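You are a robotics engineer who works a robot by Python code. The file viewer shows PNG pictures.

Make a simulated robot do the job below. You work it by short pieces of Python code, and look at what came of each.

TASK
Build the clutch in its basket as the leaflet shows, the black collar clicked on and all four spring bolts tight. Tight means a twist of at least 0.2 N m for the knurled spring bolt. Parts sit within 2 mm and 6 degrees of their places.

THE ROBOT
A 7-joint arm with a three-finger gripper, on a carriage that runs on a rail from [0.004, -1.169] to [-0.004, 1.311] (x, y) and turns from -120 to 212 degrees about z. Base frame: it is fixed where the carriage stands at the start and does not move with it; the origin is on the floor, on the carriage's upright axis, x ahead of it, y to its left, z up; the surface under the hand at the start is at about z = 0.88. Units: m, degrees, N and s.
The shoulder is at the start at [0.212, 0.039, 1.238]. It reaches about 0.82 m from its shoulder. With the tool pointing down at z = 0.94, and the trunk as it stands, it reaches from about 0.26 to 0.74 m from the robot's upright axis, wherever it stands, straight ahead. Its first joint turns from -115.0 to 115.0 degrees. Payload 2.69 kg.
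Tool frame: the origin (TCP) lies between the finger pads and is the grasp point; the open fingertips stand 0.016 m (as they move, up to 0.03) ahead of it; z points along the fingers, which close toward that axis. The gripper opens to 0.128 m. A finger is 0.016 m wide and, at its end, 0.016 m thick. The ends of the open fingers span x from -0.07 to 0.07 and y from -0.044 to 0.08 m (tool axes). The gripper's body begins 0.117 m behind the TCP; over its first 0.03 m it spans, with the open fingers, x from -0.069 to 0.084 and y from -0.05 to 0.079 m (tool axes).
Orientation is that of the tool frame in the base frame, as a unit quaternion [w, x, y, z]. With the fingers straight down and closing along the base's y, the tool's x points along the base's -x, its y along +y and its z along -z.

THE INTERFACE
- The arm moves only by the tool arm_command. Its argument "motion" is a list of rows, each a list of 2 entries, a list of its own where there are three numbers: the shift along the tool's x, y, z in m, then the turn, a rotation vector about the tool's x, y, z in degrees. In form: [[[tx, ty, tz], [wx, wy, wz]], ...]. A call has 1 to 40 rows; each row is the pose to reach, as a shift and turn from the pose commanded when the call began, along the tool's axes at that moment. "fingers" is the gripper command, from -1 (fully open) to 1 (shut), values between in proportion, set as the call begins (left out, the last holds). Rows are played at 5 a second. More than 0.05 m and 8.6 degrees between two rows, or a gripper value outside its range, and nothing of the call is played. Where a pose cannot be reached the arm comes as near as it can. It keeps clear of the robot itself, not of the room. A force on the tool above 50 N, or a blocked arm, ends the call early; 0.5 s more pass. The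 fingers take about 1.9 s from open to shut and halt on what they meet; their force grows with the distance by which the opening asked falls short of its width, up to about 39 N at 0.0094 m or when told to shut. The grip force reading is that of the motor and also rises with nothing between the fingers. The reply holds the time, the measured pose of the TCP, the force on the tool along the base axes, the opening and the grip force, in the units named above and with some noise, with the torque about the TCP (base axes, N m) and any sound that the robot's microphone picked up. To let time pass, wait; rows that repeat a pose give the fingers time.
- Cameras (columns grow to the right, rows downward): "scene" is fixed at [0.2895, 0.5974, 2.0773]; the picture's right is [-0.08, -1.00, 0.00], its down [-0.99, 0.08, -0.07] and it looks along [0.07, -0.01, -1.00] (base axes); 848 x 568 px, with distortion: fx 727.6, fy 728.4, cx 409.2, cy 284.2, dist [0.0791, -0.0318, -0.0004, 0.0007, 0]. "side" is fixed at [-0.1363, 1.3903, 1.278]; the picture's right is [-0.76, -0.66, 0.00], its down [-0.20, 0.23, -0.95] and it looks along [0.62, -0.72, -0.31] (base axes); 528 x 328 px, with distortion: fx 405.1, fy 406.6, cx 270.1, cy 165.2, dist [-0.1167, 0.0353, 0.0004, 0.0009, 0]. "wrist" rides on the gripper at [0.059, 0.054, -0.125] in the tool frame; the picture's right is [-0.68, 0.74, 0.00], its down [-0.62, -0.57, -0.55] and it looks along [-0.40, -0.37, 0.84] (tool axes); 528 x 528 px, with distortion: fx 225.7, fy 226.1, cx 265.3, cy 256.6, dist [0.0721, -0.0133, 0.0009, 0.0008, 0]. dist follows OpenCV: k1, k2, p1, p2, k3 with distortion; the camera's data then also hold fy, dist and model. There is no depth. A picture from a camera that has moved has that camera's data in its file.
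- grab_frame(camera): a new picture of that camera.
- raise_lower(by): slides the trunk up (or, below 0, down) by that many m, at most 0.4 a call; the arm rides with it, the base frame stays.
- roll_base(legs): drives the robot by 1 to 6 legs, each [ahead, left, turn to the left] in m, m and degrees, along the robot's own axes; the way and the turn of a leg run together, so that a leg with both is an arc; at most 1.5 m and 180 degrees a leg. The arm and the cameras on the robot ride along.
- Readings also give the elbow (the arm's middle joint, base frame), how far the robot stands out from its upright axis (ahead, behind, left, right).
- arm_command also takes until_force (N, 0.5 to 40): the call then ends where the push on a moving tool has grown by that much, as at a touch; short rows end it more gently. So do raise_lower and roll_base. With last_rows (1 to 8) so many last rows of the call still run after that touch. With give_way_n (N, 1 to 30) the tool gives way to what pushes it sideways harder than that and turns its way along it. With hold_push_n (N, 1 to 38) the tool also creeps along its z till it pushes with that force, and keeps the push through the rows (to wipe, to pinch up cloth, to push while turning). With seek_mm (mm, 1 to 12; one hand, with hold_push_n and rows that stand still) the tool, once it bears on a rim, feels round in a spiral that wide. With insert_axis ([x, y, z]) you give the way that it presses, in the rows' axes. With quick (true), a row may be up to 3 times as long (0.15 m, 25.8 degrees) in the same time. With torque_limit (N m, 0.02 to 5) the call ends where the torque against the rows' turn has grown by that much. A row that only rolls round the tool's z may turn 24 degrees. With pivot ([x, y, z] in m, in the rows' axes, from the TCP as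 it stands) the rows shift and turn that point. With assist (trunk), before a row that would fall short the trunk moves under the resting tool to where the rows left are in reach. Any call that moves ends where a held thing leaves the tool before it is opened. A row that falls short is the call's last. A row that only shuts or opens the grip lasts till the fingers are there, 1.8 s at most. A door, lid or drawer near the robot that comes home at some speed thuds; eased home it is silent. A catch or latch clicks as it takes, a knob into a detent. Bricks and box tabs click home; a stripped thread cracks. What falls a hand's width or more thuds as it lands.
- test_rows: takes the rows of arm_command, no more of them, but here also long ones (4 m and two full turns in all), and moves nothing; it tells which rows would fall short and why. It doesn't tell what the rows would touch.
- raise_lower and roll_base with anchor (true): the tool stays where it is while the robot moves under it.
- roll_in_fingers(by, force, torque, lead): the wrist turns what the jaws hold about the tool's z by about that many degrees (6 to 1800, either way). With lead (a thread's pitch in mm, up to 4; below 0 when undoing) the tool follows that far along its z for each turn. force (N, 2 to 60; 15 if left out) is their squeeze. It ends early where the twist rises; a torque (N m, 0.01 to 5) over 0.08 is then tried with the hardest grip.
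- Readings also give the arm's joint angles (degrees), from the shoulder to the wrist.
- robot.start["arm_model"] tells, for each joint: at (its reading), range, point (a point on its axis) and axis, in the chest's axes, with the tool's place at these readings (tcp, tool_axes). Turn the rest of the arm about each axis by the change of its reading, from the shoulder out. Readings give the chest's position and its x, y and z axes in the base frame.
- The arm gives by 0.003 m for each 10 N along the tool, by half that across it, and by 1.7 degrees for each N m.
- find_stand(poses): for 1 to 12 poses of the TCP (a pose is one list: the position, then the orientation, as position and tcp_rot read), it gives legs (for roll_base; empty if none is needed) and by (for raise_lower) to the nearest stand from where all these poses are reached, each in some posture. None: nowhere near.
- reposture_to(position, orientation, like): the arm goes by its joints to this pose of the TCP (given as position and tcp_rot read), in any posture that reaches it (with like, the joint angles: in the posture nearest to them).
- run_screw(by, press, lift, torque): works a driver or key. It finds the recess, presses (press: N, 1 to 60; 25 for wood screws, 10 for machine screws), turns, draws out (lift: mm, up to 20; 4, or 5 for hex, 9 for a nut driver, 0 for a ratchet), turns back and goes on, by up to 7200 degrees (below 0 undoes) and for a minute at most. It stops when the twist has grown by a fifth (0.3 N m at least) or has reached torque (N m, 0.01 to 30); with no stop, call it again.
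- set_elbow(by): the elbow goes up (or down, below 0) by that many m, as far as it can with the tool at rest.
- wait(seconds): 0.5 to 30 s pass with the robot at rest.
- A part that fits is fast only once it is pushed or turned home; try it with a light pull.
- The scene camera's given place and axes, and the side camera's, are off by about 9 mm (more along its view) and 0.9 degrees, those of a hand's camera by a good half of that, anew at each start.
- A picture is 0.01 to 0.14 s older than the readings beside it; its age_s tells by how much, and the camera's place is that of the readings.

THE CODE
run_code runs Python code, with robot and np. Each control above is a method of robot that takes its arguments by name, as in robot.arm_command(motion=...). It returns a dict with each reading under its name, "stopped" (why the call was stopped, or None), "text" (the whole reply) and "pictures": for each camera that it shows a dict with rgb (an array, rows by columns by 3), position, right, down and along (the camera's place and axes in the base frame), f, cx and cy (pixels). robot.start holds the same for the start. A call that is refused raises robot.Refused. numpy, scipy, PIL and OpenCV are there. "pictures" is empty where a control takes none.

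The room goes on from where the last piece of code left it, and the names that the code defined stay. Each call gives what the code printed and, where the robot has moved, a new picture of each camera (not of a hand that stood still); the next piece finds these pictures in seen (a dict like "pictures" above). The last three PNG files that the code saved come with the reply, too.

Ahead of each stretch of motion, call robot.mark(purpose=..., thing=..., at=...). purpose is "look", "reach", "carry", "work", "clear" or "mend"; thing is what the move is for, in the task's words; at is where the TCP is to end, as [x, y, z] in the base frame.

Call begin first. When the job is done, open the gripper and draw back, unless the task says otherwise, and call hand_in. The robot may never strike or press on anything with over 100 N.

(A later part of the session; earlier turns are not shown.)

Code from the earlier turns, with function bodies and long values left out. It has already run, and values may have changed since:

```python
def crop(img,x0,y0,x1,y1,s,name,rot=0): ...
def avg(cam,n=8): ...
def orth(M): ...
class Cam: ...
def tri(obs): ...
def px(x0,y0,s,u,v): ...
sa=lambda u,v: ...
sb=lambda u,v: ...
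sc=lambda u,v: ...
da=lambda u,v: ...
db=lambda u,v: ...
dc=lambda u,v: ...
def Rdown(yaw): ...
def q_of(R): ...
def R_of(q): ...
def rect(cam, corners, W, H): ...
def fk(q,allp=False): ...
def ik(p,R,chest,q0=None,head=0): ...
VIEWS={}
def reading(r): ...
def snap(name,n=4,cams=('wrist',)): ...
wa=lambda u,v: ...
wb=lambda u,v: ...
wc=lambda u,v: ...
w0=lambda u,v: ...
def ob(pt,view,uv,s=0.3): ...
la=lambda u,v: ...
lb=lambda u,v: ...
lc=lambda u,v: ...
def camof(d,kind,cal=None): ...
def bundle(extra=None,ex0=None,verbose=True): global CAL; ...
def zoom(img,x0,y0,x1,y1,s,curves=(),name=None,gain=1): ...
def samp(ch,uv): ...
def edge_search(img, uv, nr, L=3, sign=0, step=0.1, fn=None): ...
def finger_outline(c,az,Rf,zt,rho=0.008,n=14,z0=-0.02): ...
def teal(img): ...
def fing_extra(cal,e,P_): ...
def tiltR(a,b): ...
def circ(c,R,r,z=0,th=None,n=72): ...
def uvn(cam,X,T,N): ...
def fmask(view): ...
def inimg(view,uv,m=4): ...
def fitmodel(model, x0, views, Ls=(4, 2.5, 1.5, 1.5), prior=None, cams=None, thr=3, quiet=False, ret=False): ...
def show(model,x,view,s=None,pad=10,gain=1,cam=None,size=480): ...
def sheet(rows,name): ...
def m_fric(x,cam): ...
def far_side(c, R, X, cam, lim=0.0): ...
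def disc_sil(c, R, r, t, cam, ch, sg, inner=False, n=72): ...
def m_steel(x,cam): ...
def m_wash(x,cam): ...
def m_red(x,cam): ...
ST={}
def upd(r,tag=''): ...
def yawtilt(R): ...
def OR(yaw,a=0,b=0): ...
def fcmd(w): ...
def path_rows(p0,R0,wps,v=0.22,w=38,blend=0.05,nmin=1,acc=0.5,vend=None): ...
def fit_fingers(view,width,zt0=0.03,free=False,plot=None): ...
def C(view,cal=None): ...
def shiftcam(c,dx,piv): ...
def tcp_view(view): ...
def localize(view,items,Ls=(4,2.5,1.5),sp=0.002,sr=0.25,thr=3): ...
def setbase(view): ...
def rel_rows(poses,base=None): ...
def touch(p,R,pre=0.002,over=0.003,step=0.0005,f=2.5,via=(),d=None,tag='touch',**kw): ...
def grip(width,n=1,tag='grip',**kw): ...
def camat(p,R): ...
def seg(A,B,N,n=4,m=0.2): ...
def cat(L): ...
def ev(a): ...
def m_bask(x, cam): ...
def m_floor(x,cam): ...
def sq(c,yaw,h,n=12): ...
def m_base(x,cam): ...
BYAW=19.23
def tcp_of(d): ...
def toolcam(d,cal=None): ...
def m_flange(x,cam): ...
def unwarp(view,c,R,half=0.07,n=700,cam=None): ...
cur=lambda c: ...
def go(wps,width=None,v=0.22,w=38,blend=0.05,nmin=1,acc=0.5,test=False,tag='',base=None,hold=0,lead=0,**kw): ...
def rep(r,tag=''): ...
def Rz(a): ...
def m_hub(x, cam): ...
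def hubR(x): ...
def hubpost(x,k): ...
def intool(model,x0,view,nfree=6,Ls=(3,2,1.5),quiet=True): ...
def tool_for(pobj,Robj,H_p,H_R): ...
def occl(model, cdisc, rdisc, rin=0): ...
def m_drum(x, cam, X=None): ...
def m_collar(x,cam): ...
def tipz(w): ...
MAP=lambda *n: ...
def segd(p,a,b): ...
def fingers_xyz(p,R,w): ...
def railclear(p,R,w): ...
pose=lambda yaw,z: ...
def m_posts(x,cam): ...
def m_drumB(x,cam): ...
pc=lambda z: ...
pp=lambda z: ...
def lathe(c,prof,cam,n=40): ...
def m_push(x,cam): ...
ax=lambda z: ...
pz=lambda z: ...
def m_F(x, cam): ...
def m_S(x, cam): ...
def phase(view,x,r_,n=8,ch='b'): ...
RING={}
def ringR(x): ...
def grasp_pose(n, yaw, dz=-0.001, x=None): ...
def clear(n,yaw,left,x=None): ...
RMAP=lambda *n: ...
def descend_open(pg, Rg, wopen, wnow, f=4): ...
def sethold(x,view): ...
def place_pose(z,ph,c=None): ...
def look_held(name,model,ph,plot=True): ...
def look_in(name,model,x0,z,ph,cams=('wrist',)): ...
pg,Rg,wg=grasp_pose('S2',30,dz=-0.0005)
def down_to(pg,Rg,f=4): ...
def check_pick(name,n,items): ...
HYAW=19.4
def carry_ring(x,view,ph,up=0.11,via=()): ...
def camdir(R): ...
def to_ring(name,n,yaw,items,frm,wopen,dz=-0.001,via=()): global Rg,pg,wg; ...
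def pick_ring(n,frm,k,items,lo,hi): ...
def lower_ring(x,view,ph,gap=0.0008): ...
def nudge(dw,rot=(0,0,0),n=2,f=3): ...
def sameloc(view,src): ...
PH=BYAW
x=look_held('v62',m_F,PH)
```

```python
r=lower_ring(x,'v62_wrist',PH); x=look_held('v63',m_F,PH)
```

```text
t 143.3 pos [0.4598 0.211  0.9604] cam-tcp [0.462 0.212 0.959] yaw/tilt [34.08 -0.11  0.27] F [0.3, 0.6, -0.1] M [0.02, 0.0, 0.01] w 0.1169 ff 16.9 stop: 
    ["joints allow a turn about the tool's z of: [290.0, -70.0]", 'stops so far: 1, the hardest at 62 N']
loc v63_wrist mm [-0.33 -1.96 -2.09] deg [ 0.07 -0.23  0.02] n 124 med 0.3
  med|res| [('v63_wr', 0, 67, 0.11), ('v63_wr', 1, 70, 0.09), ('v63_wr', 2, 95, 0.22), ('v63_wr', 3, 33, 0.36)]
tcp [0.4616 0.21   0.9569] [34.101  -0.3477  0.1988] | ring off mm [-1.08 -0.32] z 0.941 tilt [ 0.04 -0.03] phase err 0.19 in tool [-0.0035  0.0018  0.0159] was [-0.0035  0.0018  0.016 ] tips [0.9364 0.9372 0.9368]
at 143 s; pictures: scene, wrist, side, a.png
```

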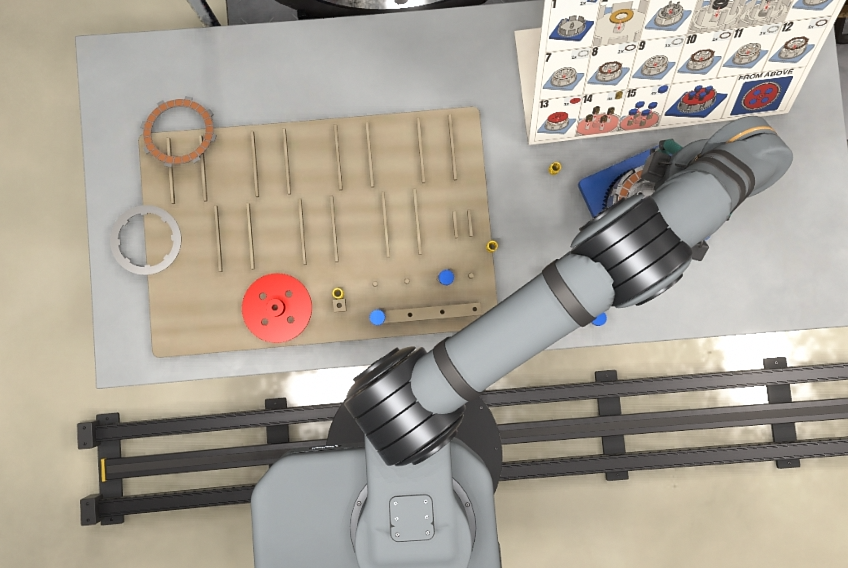

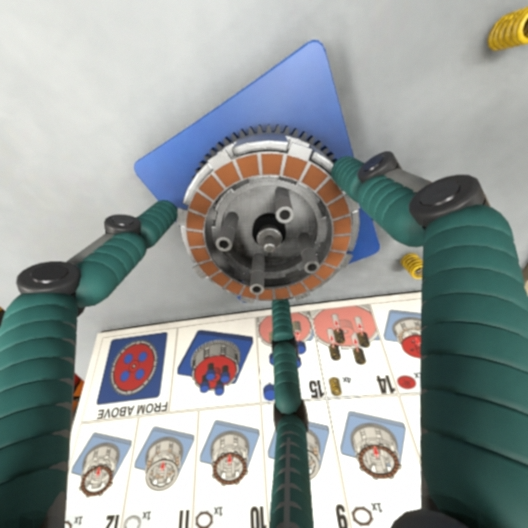

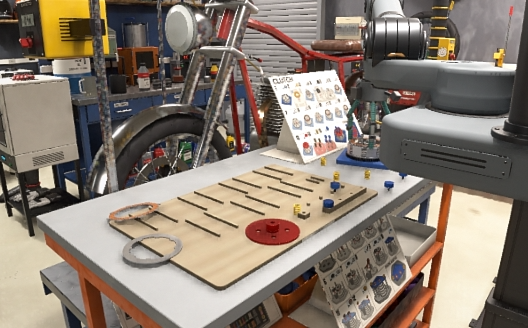

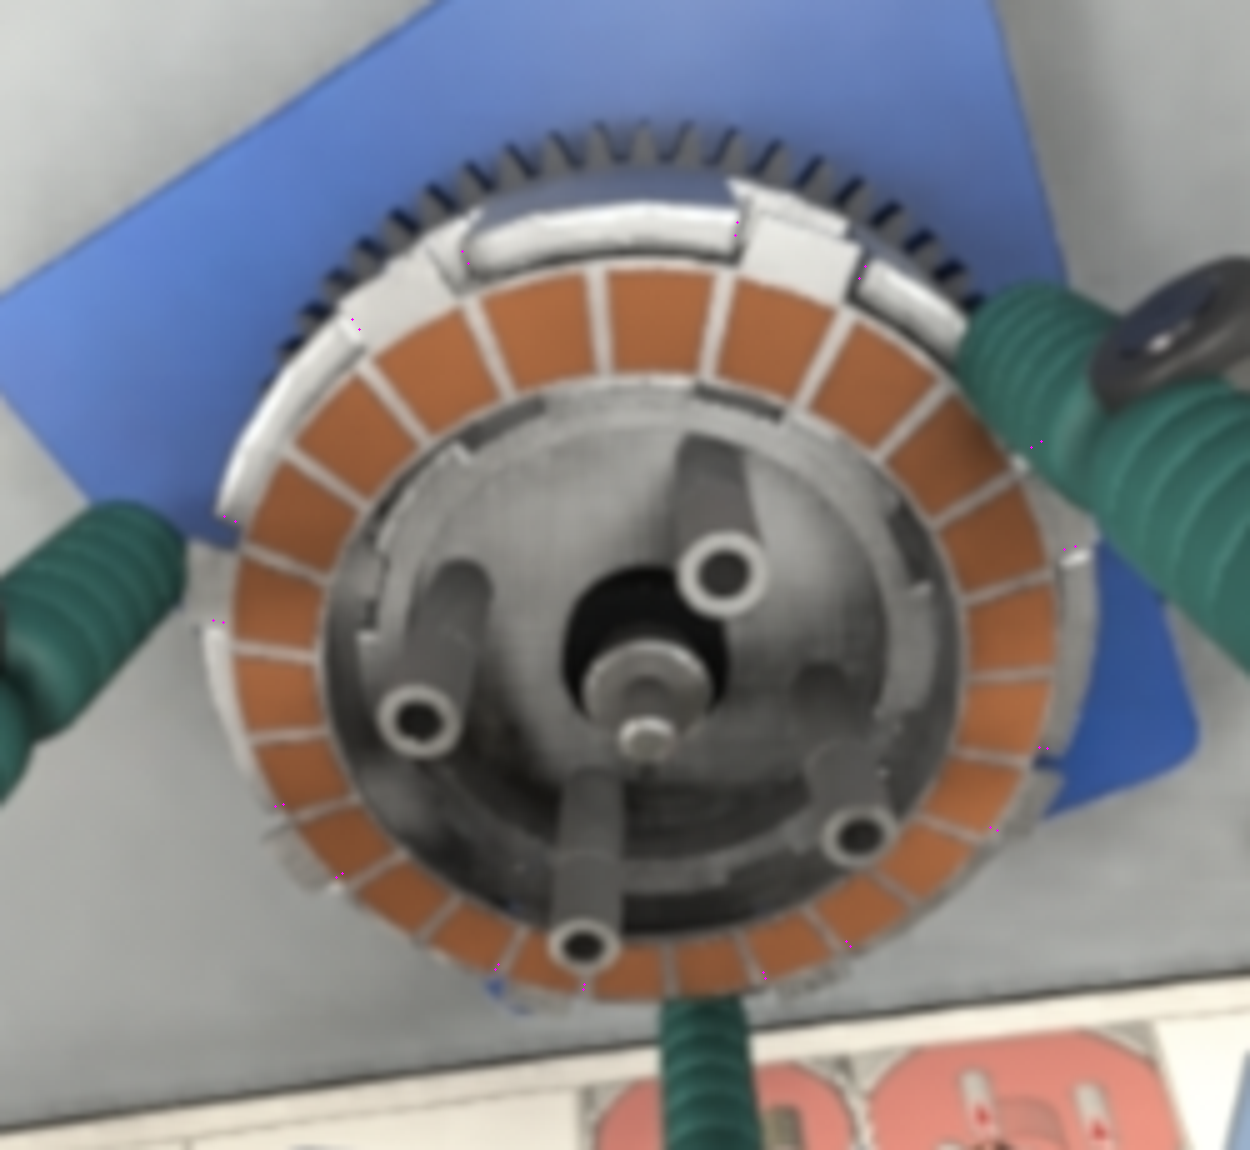

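```python
r=nudge([0.0007,0.0002,0]); x=look_held('v64',m_F,PH)
```

```text
t 143.9 pos [0.4634 0.2115 0.961 ] cam-tcp [0.4616 0.2114 0.9589] yaw/tilt [34.04 -0.13  0.28] F [0.5, -0.4, -0.2] M [-0.01, 0.0, -0.02] w 0.1169 ff 16.5 stop: 
    ["joints allow a turn about the tool's z of: [290.0, -70.0]", 'stops so far: 1, the hardest at 62 N']
loc v64_wrist mm [ 1.44 -0.78 -2.09] deg [ 0.06 -0.16  0.09] n 126 med 0.3
  med|res| [('v64_wr', 0, 67, 0.1), ('v64_wr', 1, 70, 0.1), ('v64_wr', 2, 95, 0.22), ('v64_wr', 3, 33, 0.31)]
tcp [0.463  0.2106 0.9569] [34.1322 -0.2955  0.2166] | ring off mm [0.31 0.28] z 0.9409 tilt [ 0.07 -0.05] phase err 0.19 in tool [-0.0035  0.0018  0.0159] was [-0.0035  0.0018  0.016 ] tips [0.9363 0.9371 0.9368]
at 144 s; pictures: scene, wrist, side, a.png
```

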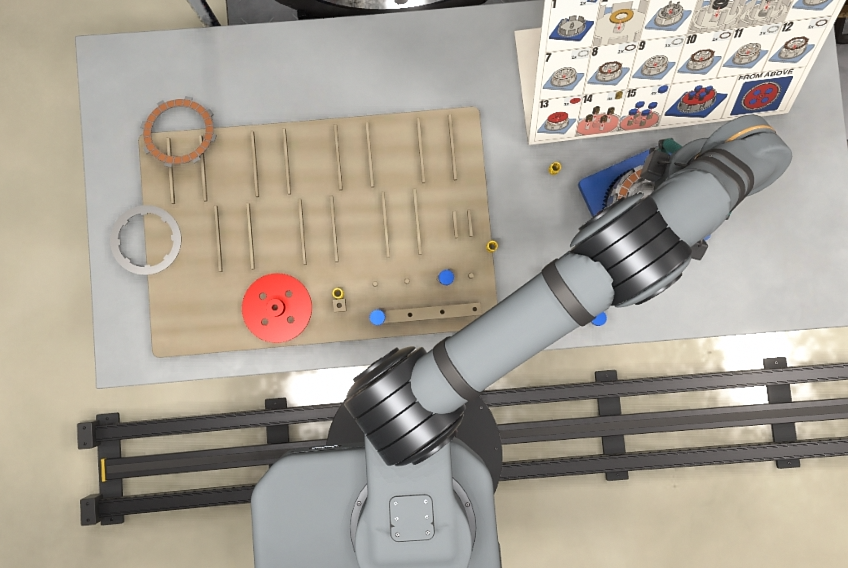

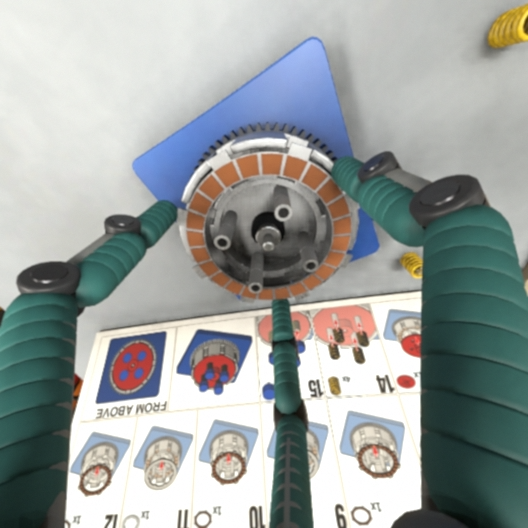

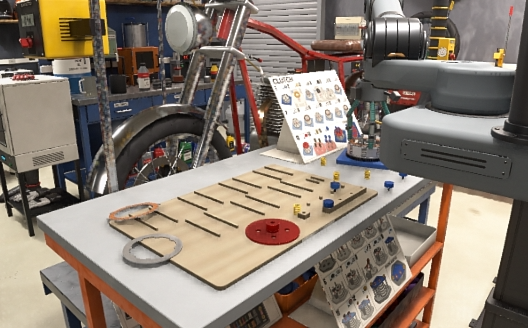

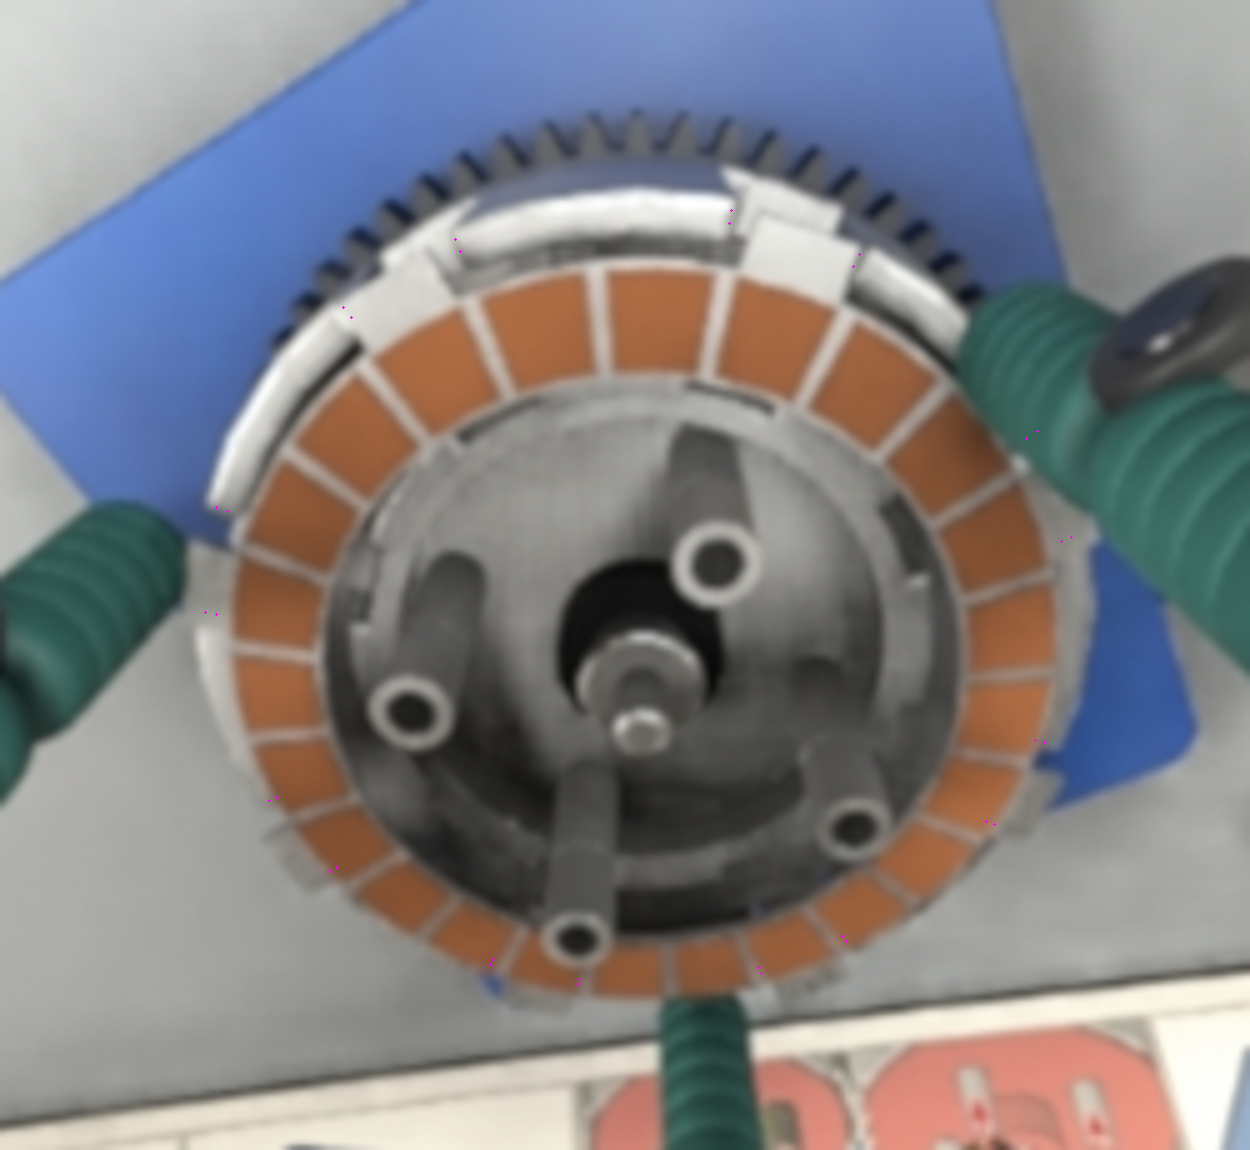

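```python
robot.mark(purpose='clear',thing='friction plate',at=ST['p'].tolist()); r=grip(0.124); xin=look_in('v65',m_F,RING['F4'],0.924,PH)
```

```text
grip t 144.5 pos [0.4632 0.2112 0.961 ] cam-tcp [0.4614 0.2111 0.959 ] yaw/tilt [34.04 -0.15  0.25] F [0.3, 0.6, 0.0] M [0.01, 0.0, 0.02] w 0.124 ff 0.0 stop: 
    ['mean force: [0.05, -0.02, 0.13]', "joints allow a turn about the tool's z of: [290.0, -70.0]", 'stops so far: 1, the hardest at 62 N']
loc v65_wrist mm [ 1.26 -0.79 -2.29] deg [ 0.11 -0.21  0.13] n 222 med 0.38
  med|res| [('v65_wr', 0, 59, 0.19), ('v65_wr', 1, 43, 0.11), ('v65_wr', 2, 90, 0.19), ('v65_wr', 3, 21, 0.37)]
ring off mm [-0.19 -0.09] z 0.9239 tilt [-0.52 -0.11] phase err 0.31
at 145 s; pictures: scene, wrist, side, a.png
```

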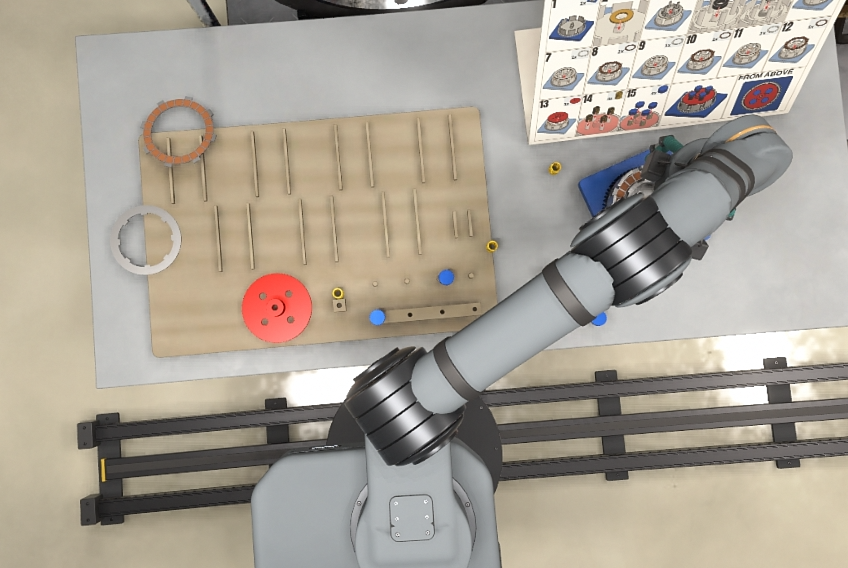

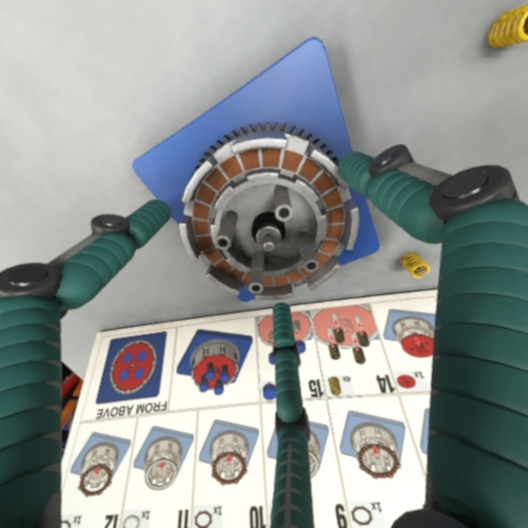

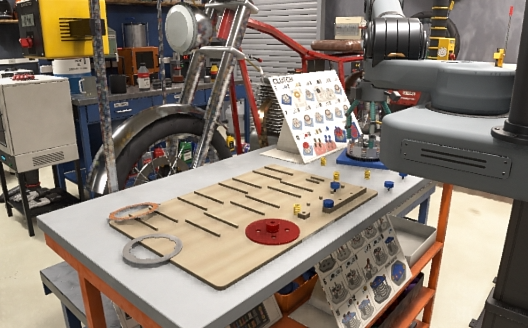

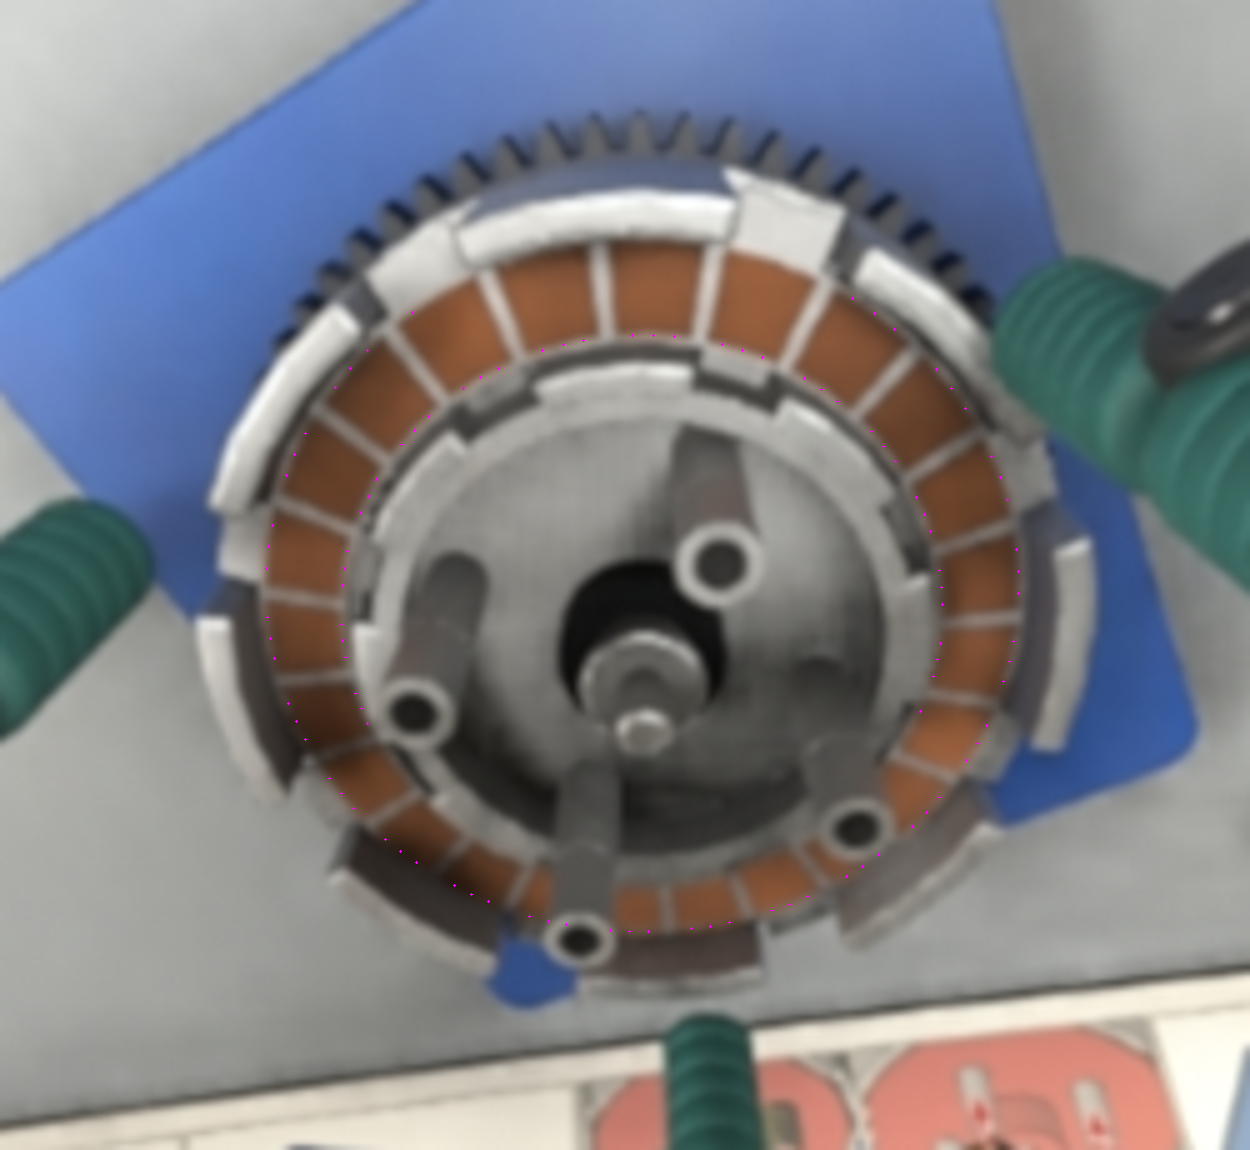

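```python
def to_pose(name,thing,items,frm,wopen,via=(),h=0.018,up=0.075,back=(0,-0.02,0)):
    if frm: setbase(frm)
    robot.mark(purpose='reach',thing=thing,at=pg.tolist()); u=-Rg[:,2]
    wps=([(ST['p']+[0,0,up],ST['R'])] if up else [])+list(via)+[(pg+u*0.10+np.array(back),Rg),(pg+u*h,Rg)]
    r=go(wps,width=wopen,blend=([0.03] if up else [])+[0.15]*len(via)+[0.06])
    snap(name,8,('wrist','scene')); localize(name+'_wrist',items); p,R=tcp_view(name+'_wrist'); print(p-pg,yawtilt(R)); return r
wg=0.1127; Rg=OR(45,0,0.7); pg=np.r_[RING['S1'][:2]+[0,-0.001],0.9]
f=fingers_xyz(pg,Rg,wg); pg[2]+=0.8857-f[1][2] if f[1][1]<1.0 else 0.8857-[a for a in f if a[1]<1.0][0][2]
print(pg,[np.round(a,4).tolist() for a in fingers_xyz(pg,Rg,wg)],railclear(pg,Rg,0.12))
r=to_pose('v66','steel plate',RMAP('S1','F1')+MAP('red'),'v65_wrist',0.1205)
x=intool(m_S,RING['S1'],'v66_wrist'); print('ring vs map',(x-RING['S1'])[:3]*1000,np.degrees(x[3:6]))
zoom(VIEWS['v66_scene']['rgb'],600,155,700,255,8,name='b.png');
```

```text
[0.4809 1.0207 0.9064] [[0.4354, 1.0659, 0.8844], [0.5431, 1.0371, 0.8847], [0.4642, 0.9582, 0.8857]] [130.4  55.4  40. ]
 t 149.8 pos [0.477  1.0224 0.9227] cam-tcp [0.478  1.0227 0.9235] yaw/tilt [44.73  0.14  0.56] F [0.4, 0.3, 0.3] M [0.0, 0.04, 0.02] w 0.12 ff 0.0 stop: 
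    ["joints allow a turn about the tool's z of: [210.0, -160.0]", 'stops so far: 1, the hardest at 62 N']
    err mm [-2.9  1.8 -0.9] deg [ 0.14  0.14 -0.27] q [-74.2, 40.8, 63.6, 74.3, -13.8, 49.8, -23.9] rows 24
loc v66_wrist mm [ 1.32 -0.47 -2.67] deg [-0.08  0.    0.06] n 408 med 0.19
[-0.0016  0.0016  0.0144] [44.7925  0.1438  0.6459]
ring vs map [ 0.0053 -0.0563 -0.0051] [0.0296 0.1068 0.2304]
at 150 s; pictures: scene, wrist, side, b.png
```

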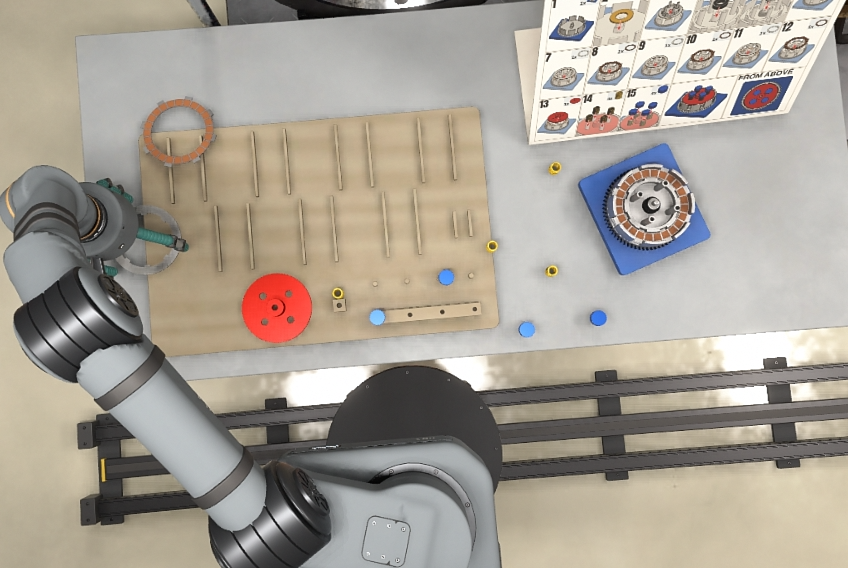

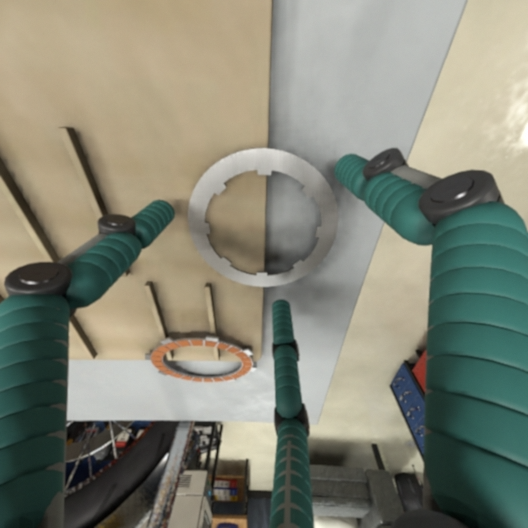

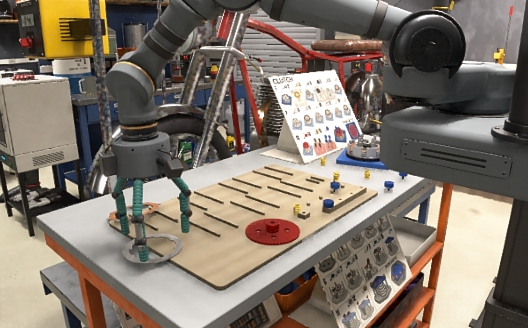

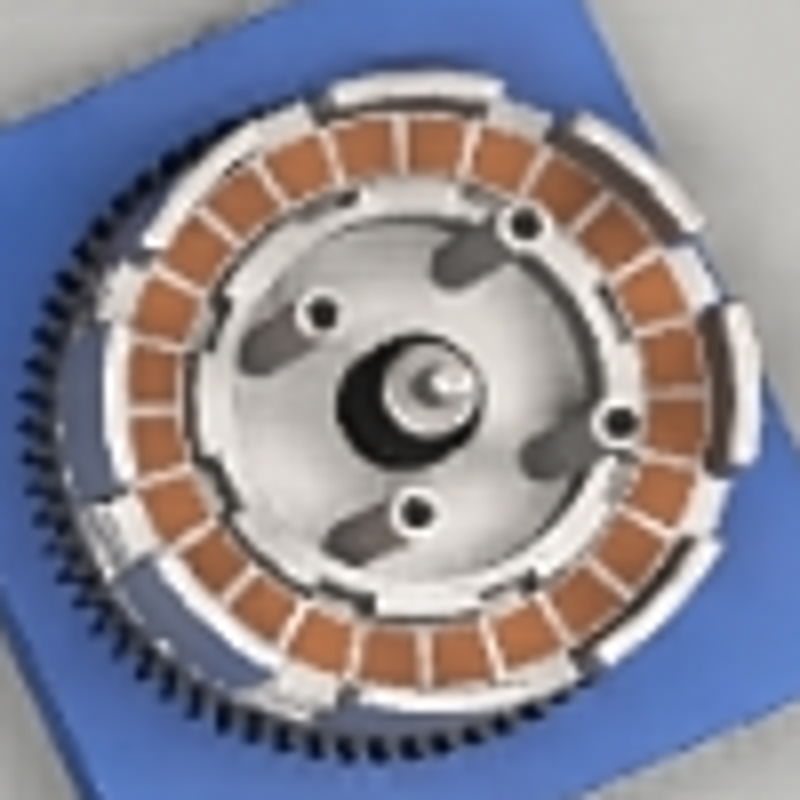

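```python
setbase('v66_wrist'); r=down_to(pg,Rg,f=3); x=check_pick('v67','S1',RMAP('S1','F1')+MAP('red')); p,R=tcp_view('v67_wrist'); print([np.round(a,4).tolist() for a in fingers_xyz(p,R,wg)])
zoom(VIEWS['v67_wrist']['rgb'],110,110,410,350,3,name='c.png');
```

```text
t 151.2 pos [0.479  1.0199 0.91  ] cam-tcp [0.4798 1.0198 0.9086] yaw/tilt [45.23  0.2   1.13] F [0.2, -0.4, 0.2] M [-0.01, 0.02, 0.0] w 0.12 ff 0.1 stop: 
    ["joints allow a turn about the tool's z of: [210.0, -160.0]", 'stops so far: 1, the hardest at 62 N']
loc v67_wrist mm [ 1.96  0.57 -1.73] deg [ 0.01 -0.01  0.01] n 405 med 0.2
tcp-goal mm [ 0.9 -0.3  0.4] [45.24  0.19  1.12] ring moved [-0. -0. -0.] [0.01 0.21 0.24] in tool [-0.0006  0.0017  0.0195] tips below ring top mm 2.0
[[0.436, 1.0653, 0.8847], [0.5438, 1.0369, 0.8848], [0.4653, 0.9578, 0.8867]]
at 151 s; pictures: scene, wrist, side, c.png
```

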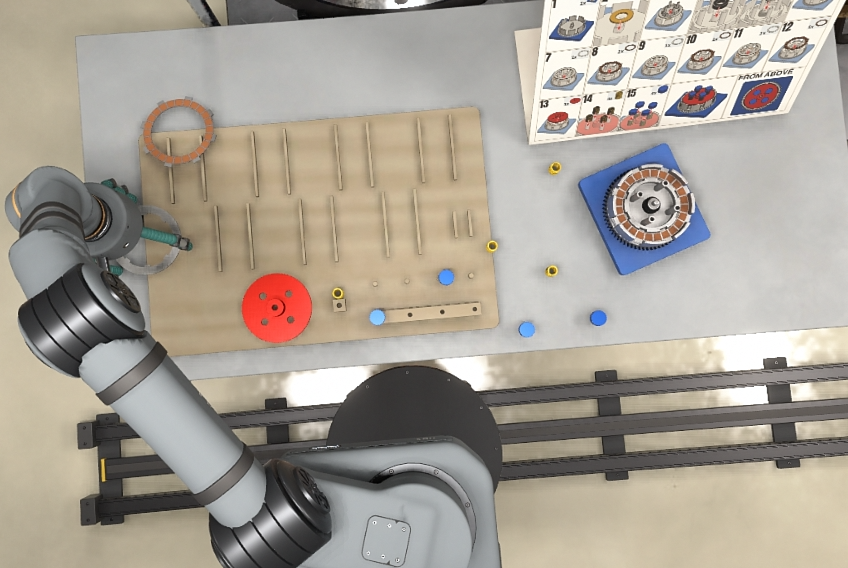

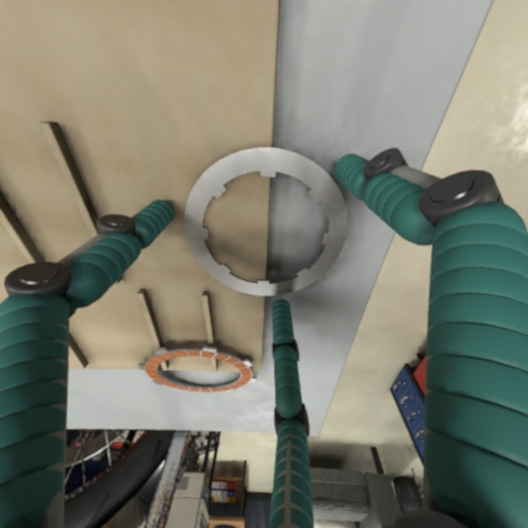

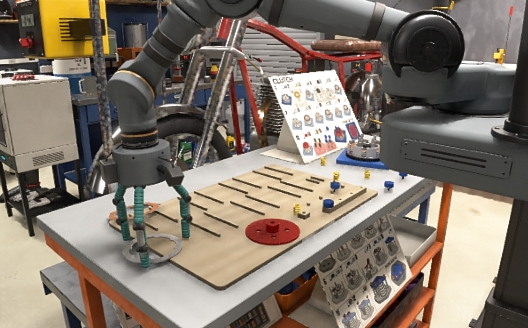

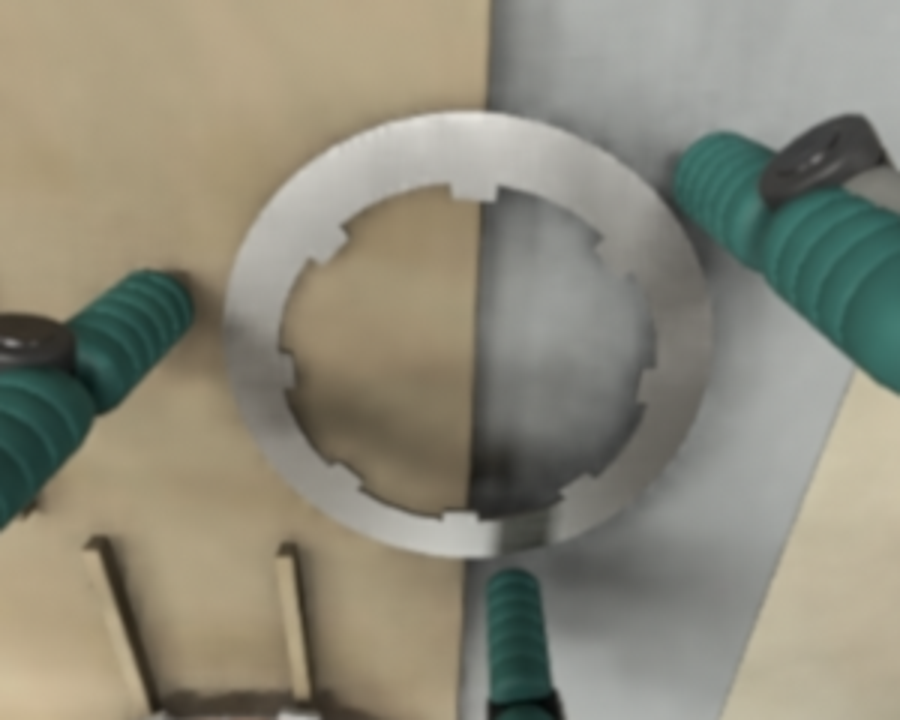

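```python
r=robot.arm_command(motion=[[[0,0,0.0011],[0,0,0]]]*2,until_force=3); upd(r); rep(r)
r=grip(wg-0.0055)
x=check_pick('v68','S1',RMAP('F1')+MAP('red')); p,R=tcp_view('v68_wrist'); print([np.round(a,4).tolist() for a in fingers_xyz(p,R,wg)])
zoom(VIEWS['v68_wrist']['rgb'],110,110,410,350,3,name='c.png');
```

```text
t 151.8 pos [0.4801 1.0209 0.9094] cam-tcp [0.4794 1.0196 0.9079] yaw/tilt [45.28  0.23  1.07] F [-0.5, -0.8, 0.6] M [-0.04, 0.0, -0.01] w 0.12 ff 0.0 stop: 
    ["joints allow a turn about the tool's z of: [210.0, -160.0]", 'stops so far: 1, the hardest at 62 N']
grip t 152.6 pos [0.4801 1.0209 0.9098] cam-tcp [0.4794 1.0196 0.9082] yaw/tilt [45.27  0.23  1.05] F [-0.2, 0.3, -0.2] M [0.01, 0.03, -0.01] w 0.1125 ff 17.3 stop: 
    ['mean force: [-0.24, -0.07, 0.06]', "joints allow a turn about the tool's z of: [210.0, -160.0]", 'stops so far: 1, the hardest at 62 N']
loc v68_wrist mm [ 1.25  0.86 -1.57] deg [ 0.06 -0.03  0.04] n 235 med 0.22
tcp-goal mm [-0.2 -0.1  0.3] [45.31  0.2   1.  ] ring moved [ 0.  -1.6  0.7] [ 0.07  1.57 -0.33] in tool [-0.0001 -0.0003  0.0186] tips below ring top mm 2.8
[[0.4349, 1.0654, 0.8846], [0.5427, 1.0371, 0.8847], [0.4643, 0.9579, 0.8863]]
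at 153 s; pictures: scene, wrist, side, c.png
```

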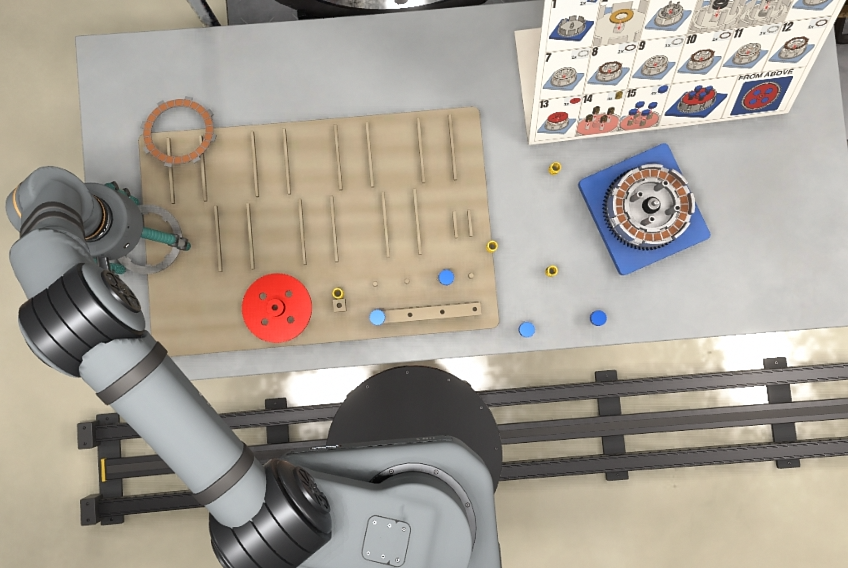

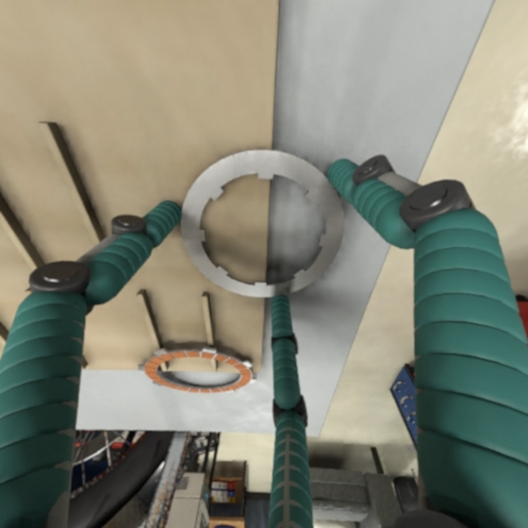

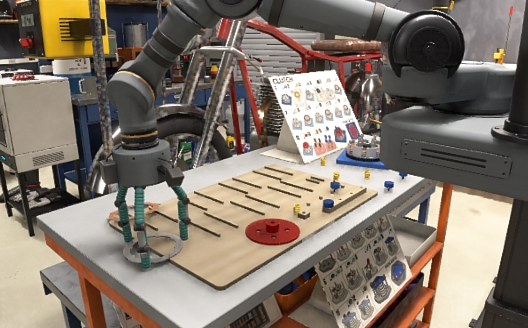

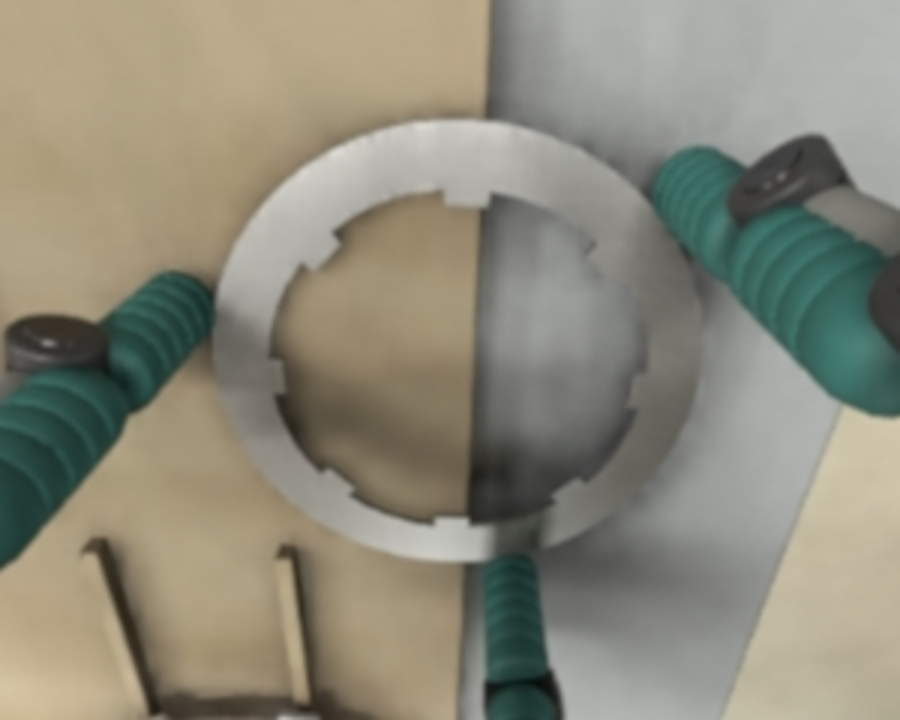

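```python
PH=HYAW-45; r=carry_ring(x,'v68_wrist',PH); x=look_held('v69',m_S,PH)
```

```text
[0.4645 0.2138 0.9662] [20.0447 -0.1232 -0.5727]
 t 158.1 pos [0.4639 0.2126 0.9687] cam-tcp [0.4653 0.2144 0.9682] yaw/tilt [19.77 -0.25 -0.48] F [-0.6, -0.4, -0.4] M [-0.02, -0.01, 0.0] w 0.1125 ff 17.4 stop: 
    ["joints allow a turn about the tool's z of: [280.0, -80.0]", 'stops so far: 1, the hardest at 62 N']
    err mm [0.9 0.7 2. ] deg [-0.09 -0.13 -0.28] q [1.1, 57.7, 62.3, 64.2, -16.7, 63.1, -95.8] rows 25
loc v69_wrist mm [-0.64 -1.75 -2.24] deg [ 0.04 -0.17  0.03] n 130 med 0.28
  med|res| [('v69_wr', 0, 61, 0.13), ('v69_wr', 1, 39, 0.21), ('v69_wr', 2, 56, 0.2)]
tcp [0.4647 0.2127 0.9659] [19.8013 -0.4223 -0.5174] | ring off mm [ 0.78 -1.26] z 0.9462 tilt [-0.37  0.14] phase err -0.21 in tool [-0.0005 -0.0006  0.0197] was [-0.0001 -0.0003  0.0186] tips [0.9448 0.9448 0.9437]
at 158 s; pictures: scene, wrist, side, a.png
```

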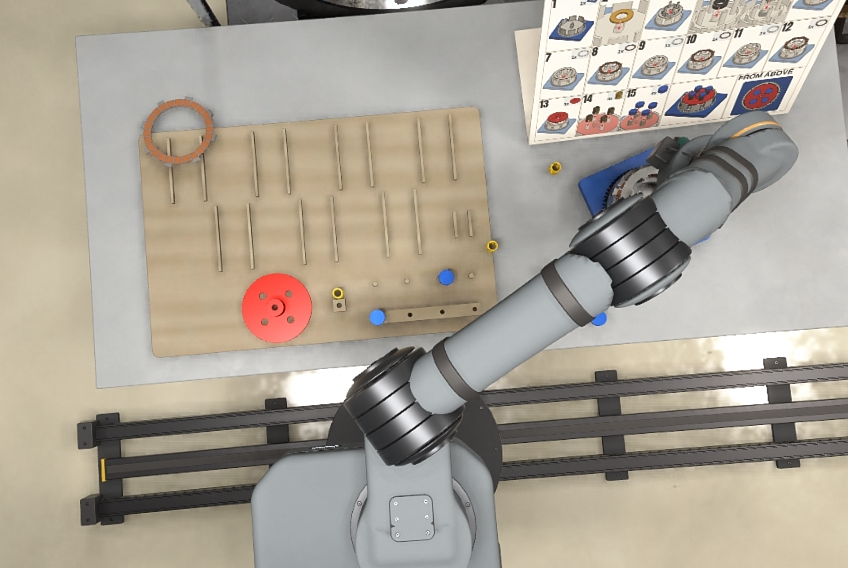

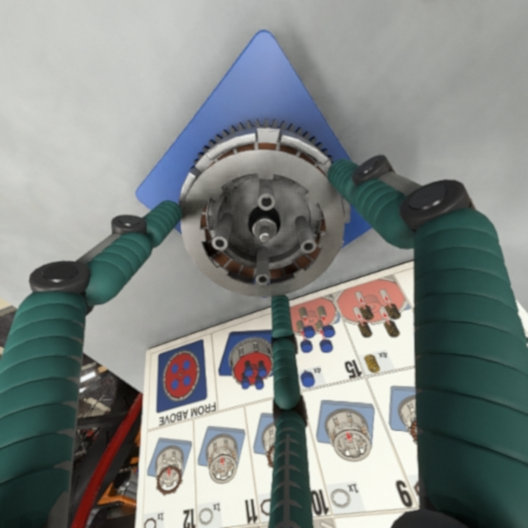

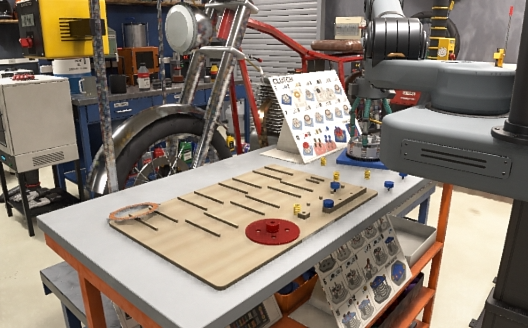

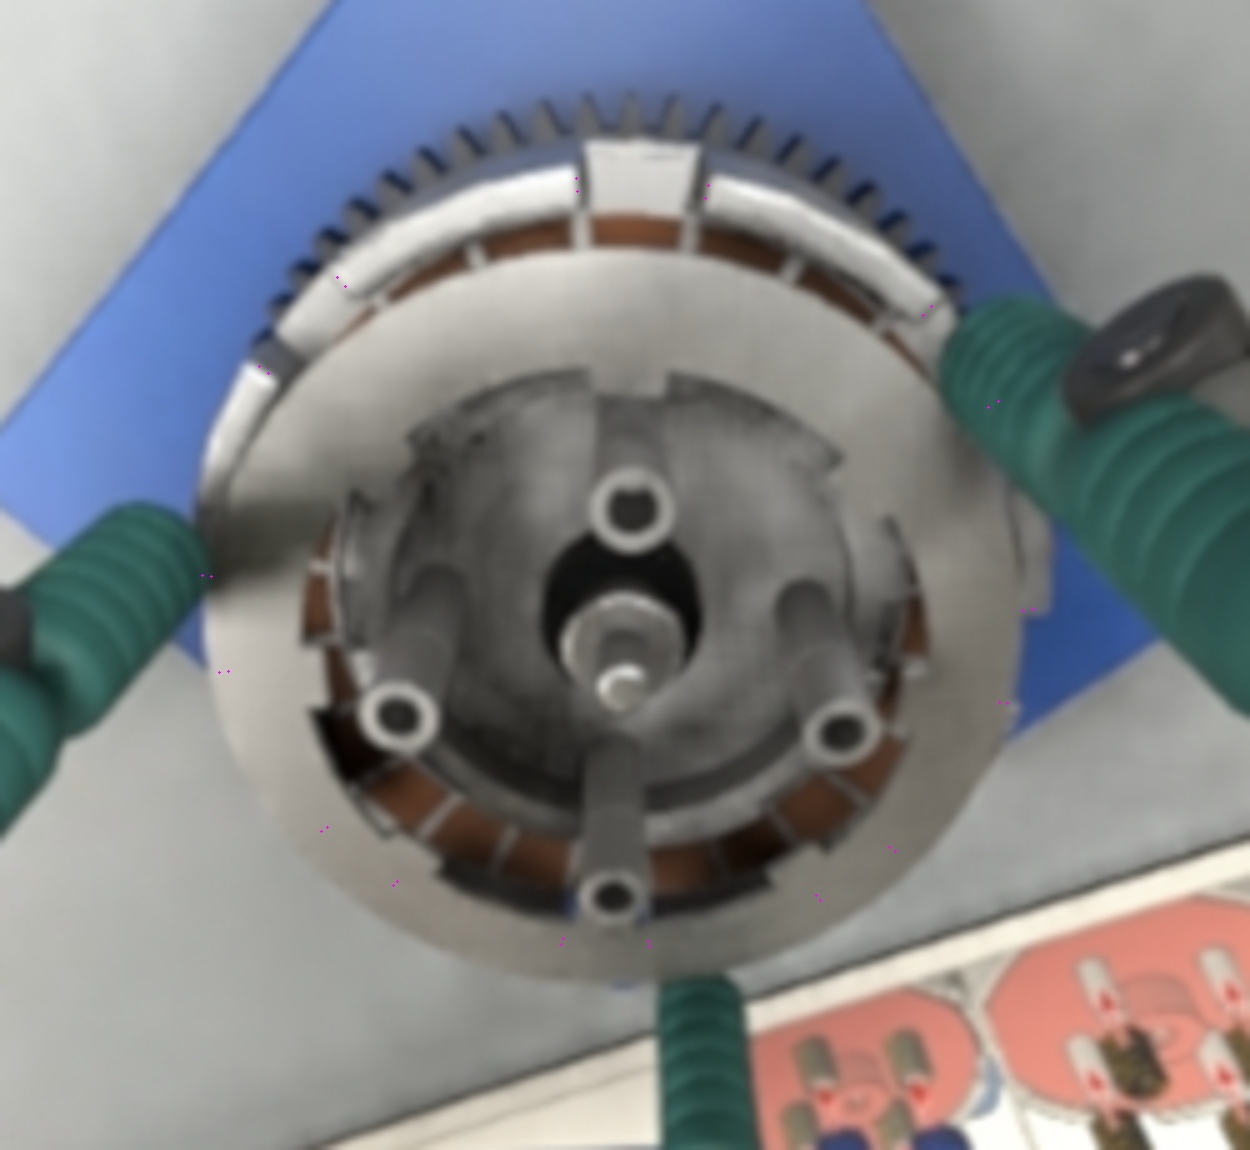

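```python
r=lower_ring(x,'v69_wrist',PH); x=look_held('v70',m_S,PH)
```

```text
t 160.2 pos [0.4628 0.2142 0.9608] cam-tcp [0.4636 0.2161 0.959 ] yaw/tilt [20.15 -0.09 -0.58] F [0.3, -0.9, -0.3] M [-0.02, 0.02, -0.02] w 0.1125 ff 17.9 stop: stopped in row 6: the force on the tool changed by as much a
    ["joints allow a turn about the tool's z of: [280.0, -80.0]", 'stops so far: 1, the hardest at 62 N']
loc v70_wrist mm [ 0.45 -1.68 -1.07] deg [ 0.07 -0.01  0.08] n 139 med 0.28
  med|res| [('v70_wr', 0, 60, 0.2), ('v70_wr', 1, 39, 0.17), ('v70_wr', 2, 54, 0.25)]
tcp [0.464  0.2144 0.9579] [20.2358 -0.0976 -0.6509] | ring off mm [0.08 0.42] z 0.9379 tilt [-0.47  0.13] phase err 0.37 in tool [-0.0005 -0.0007  0.0201] was [-0.0005 -0.0006  0.0197] tips [0.9371 0.9364 0.9358]
at 160 s; pictures: scene, wrist, side, a.png
```

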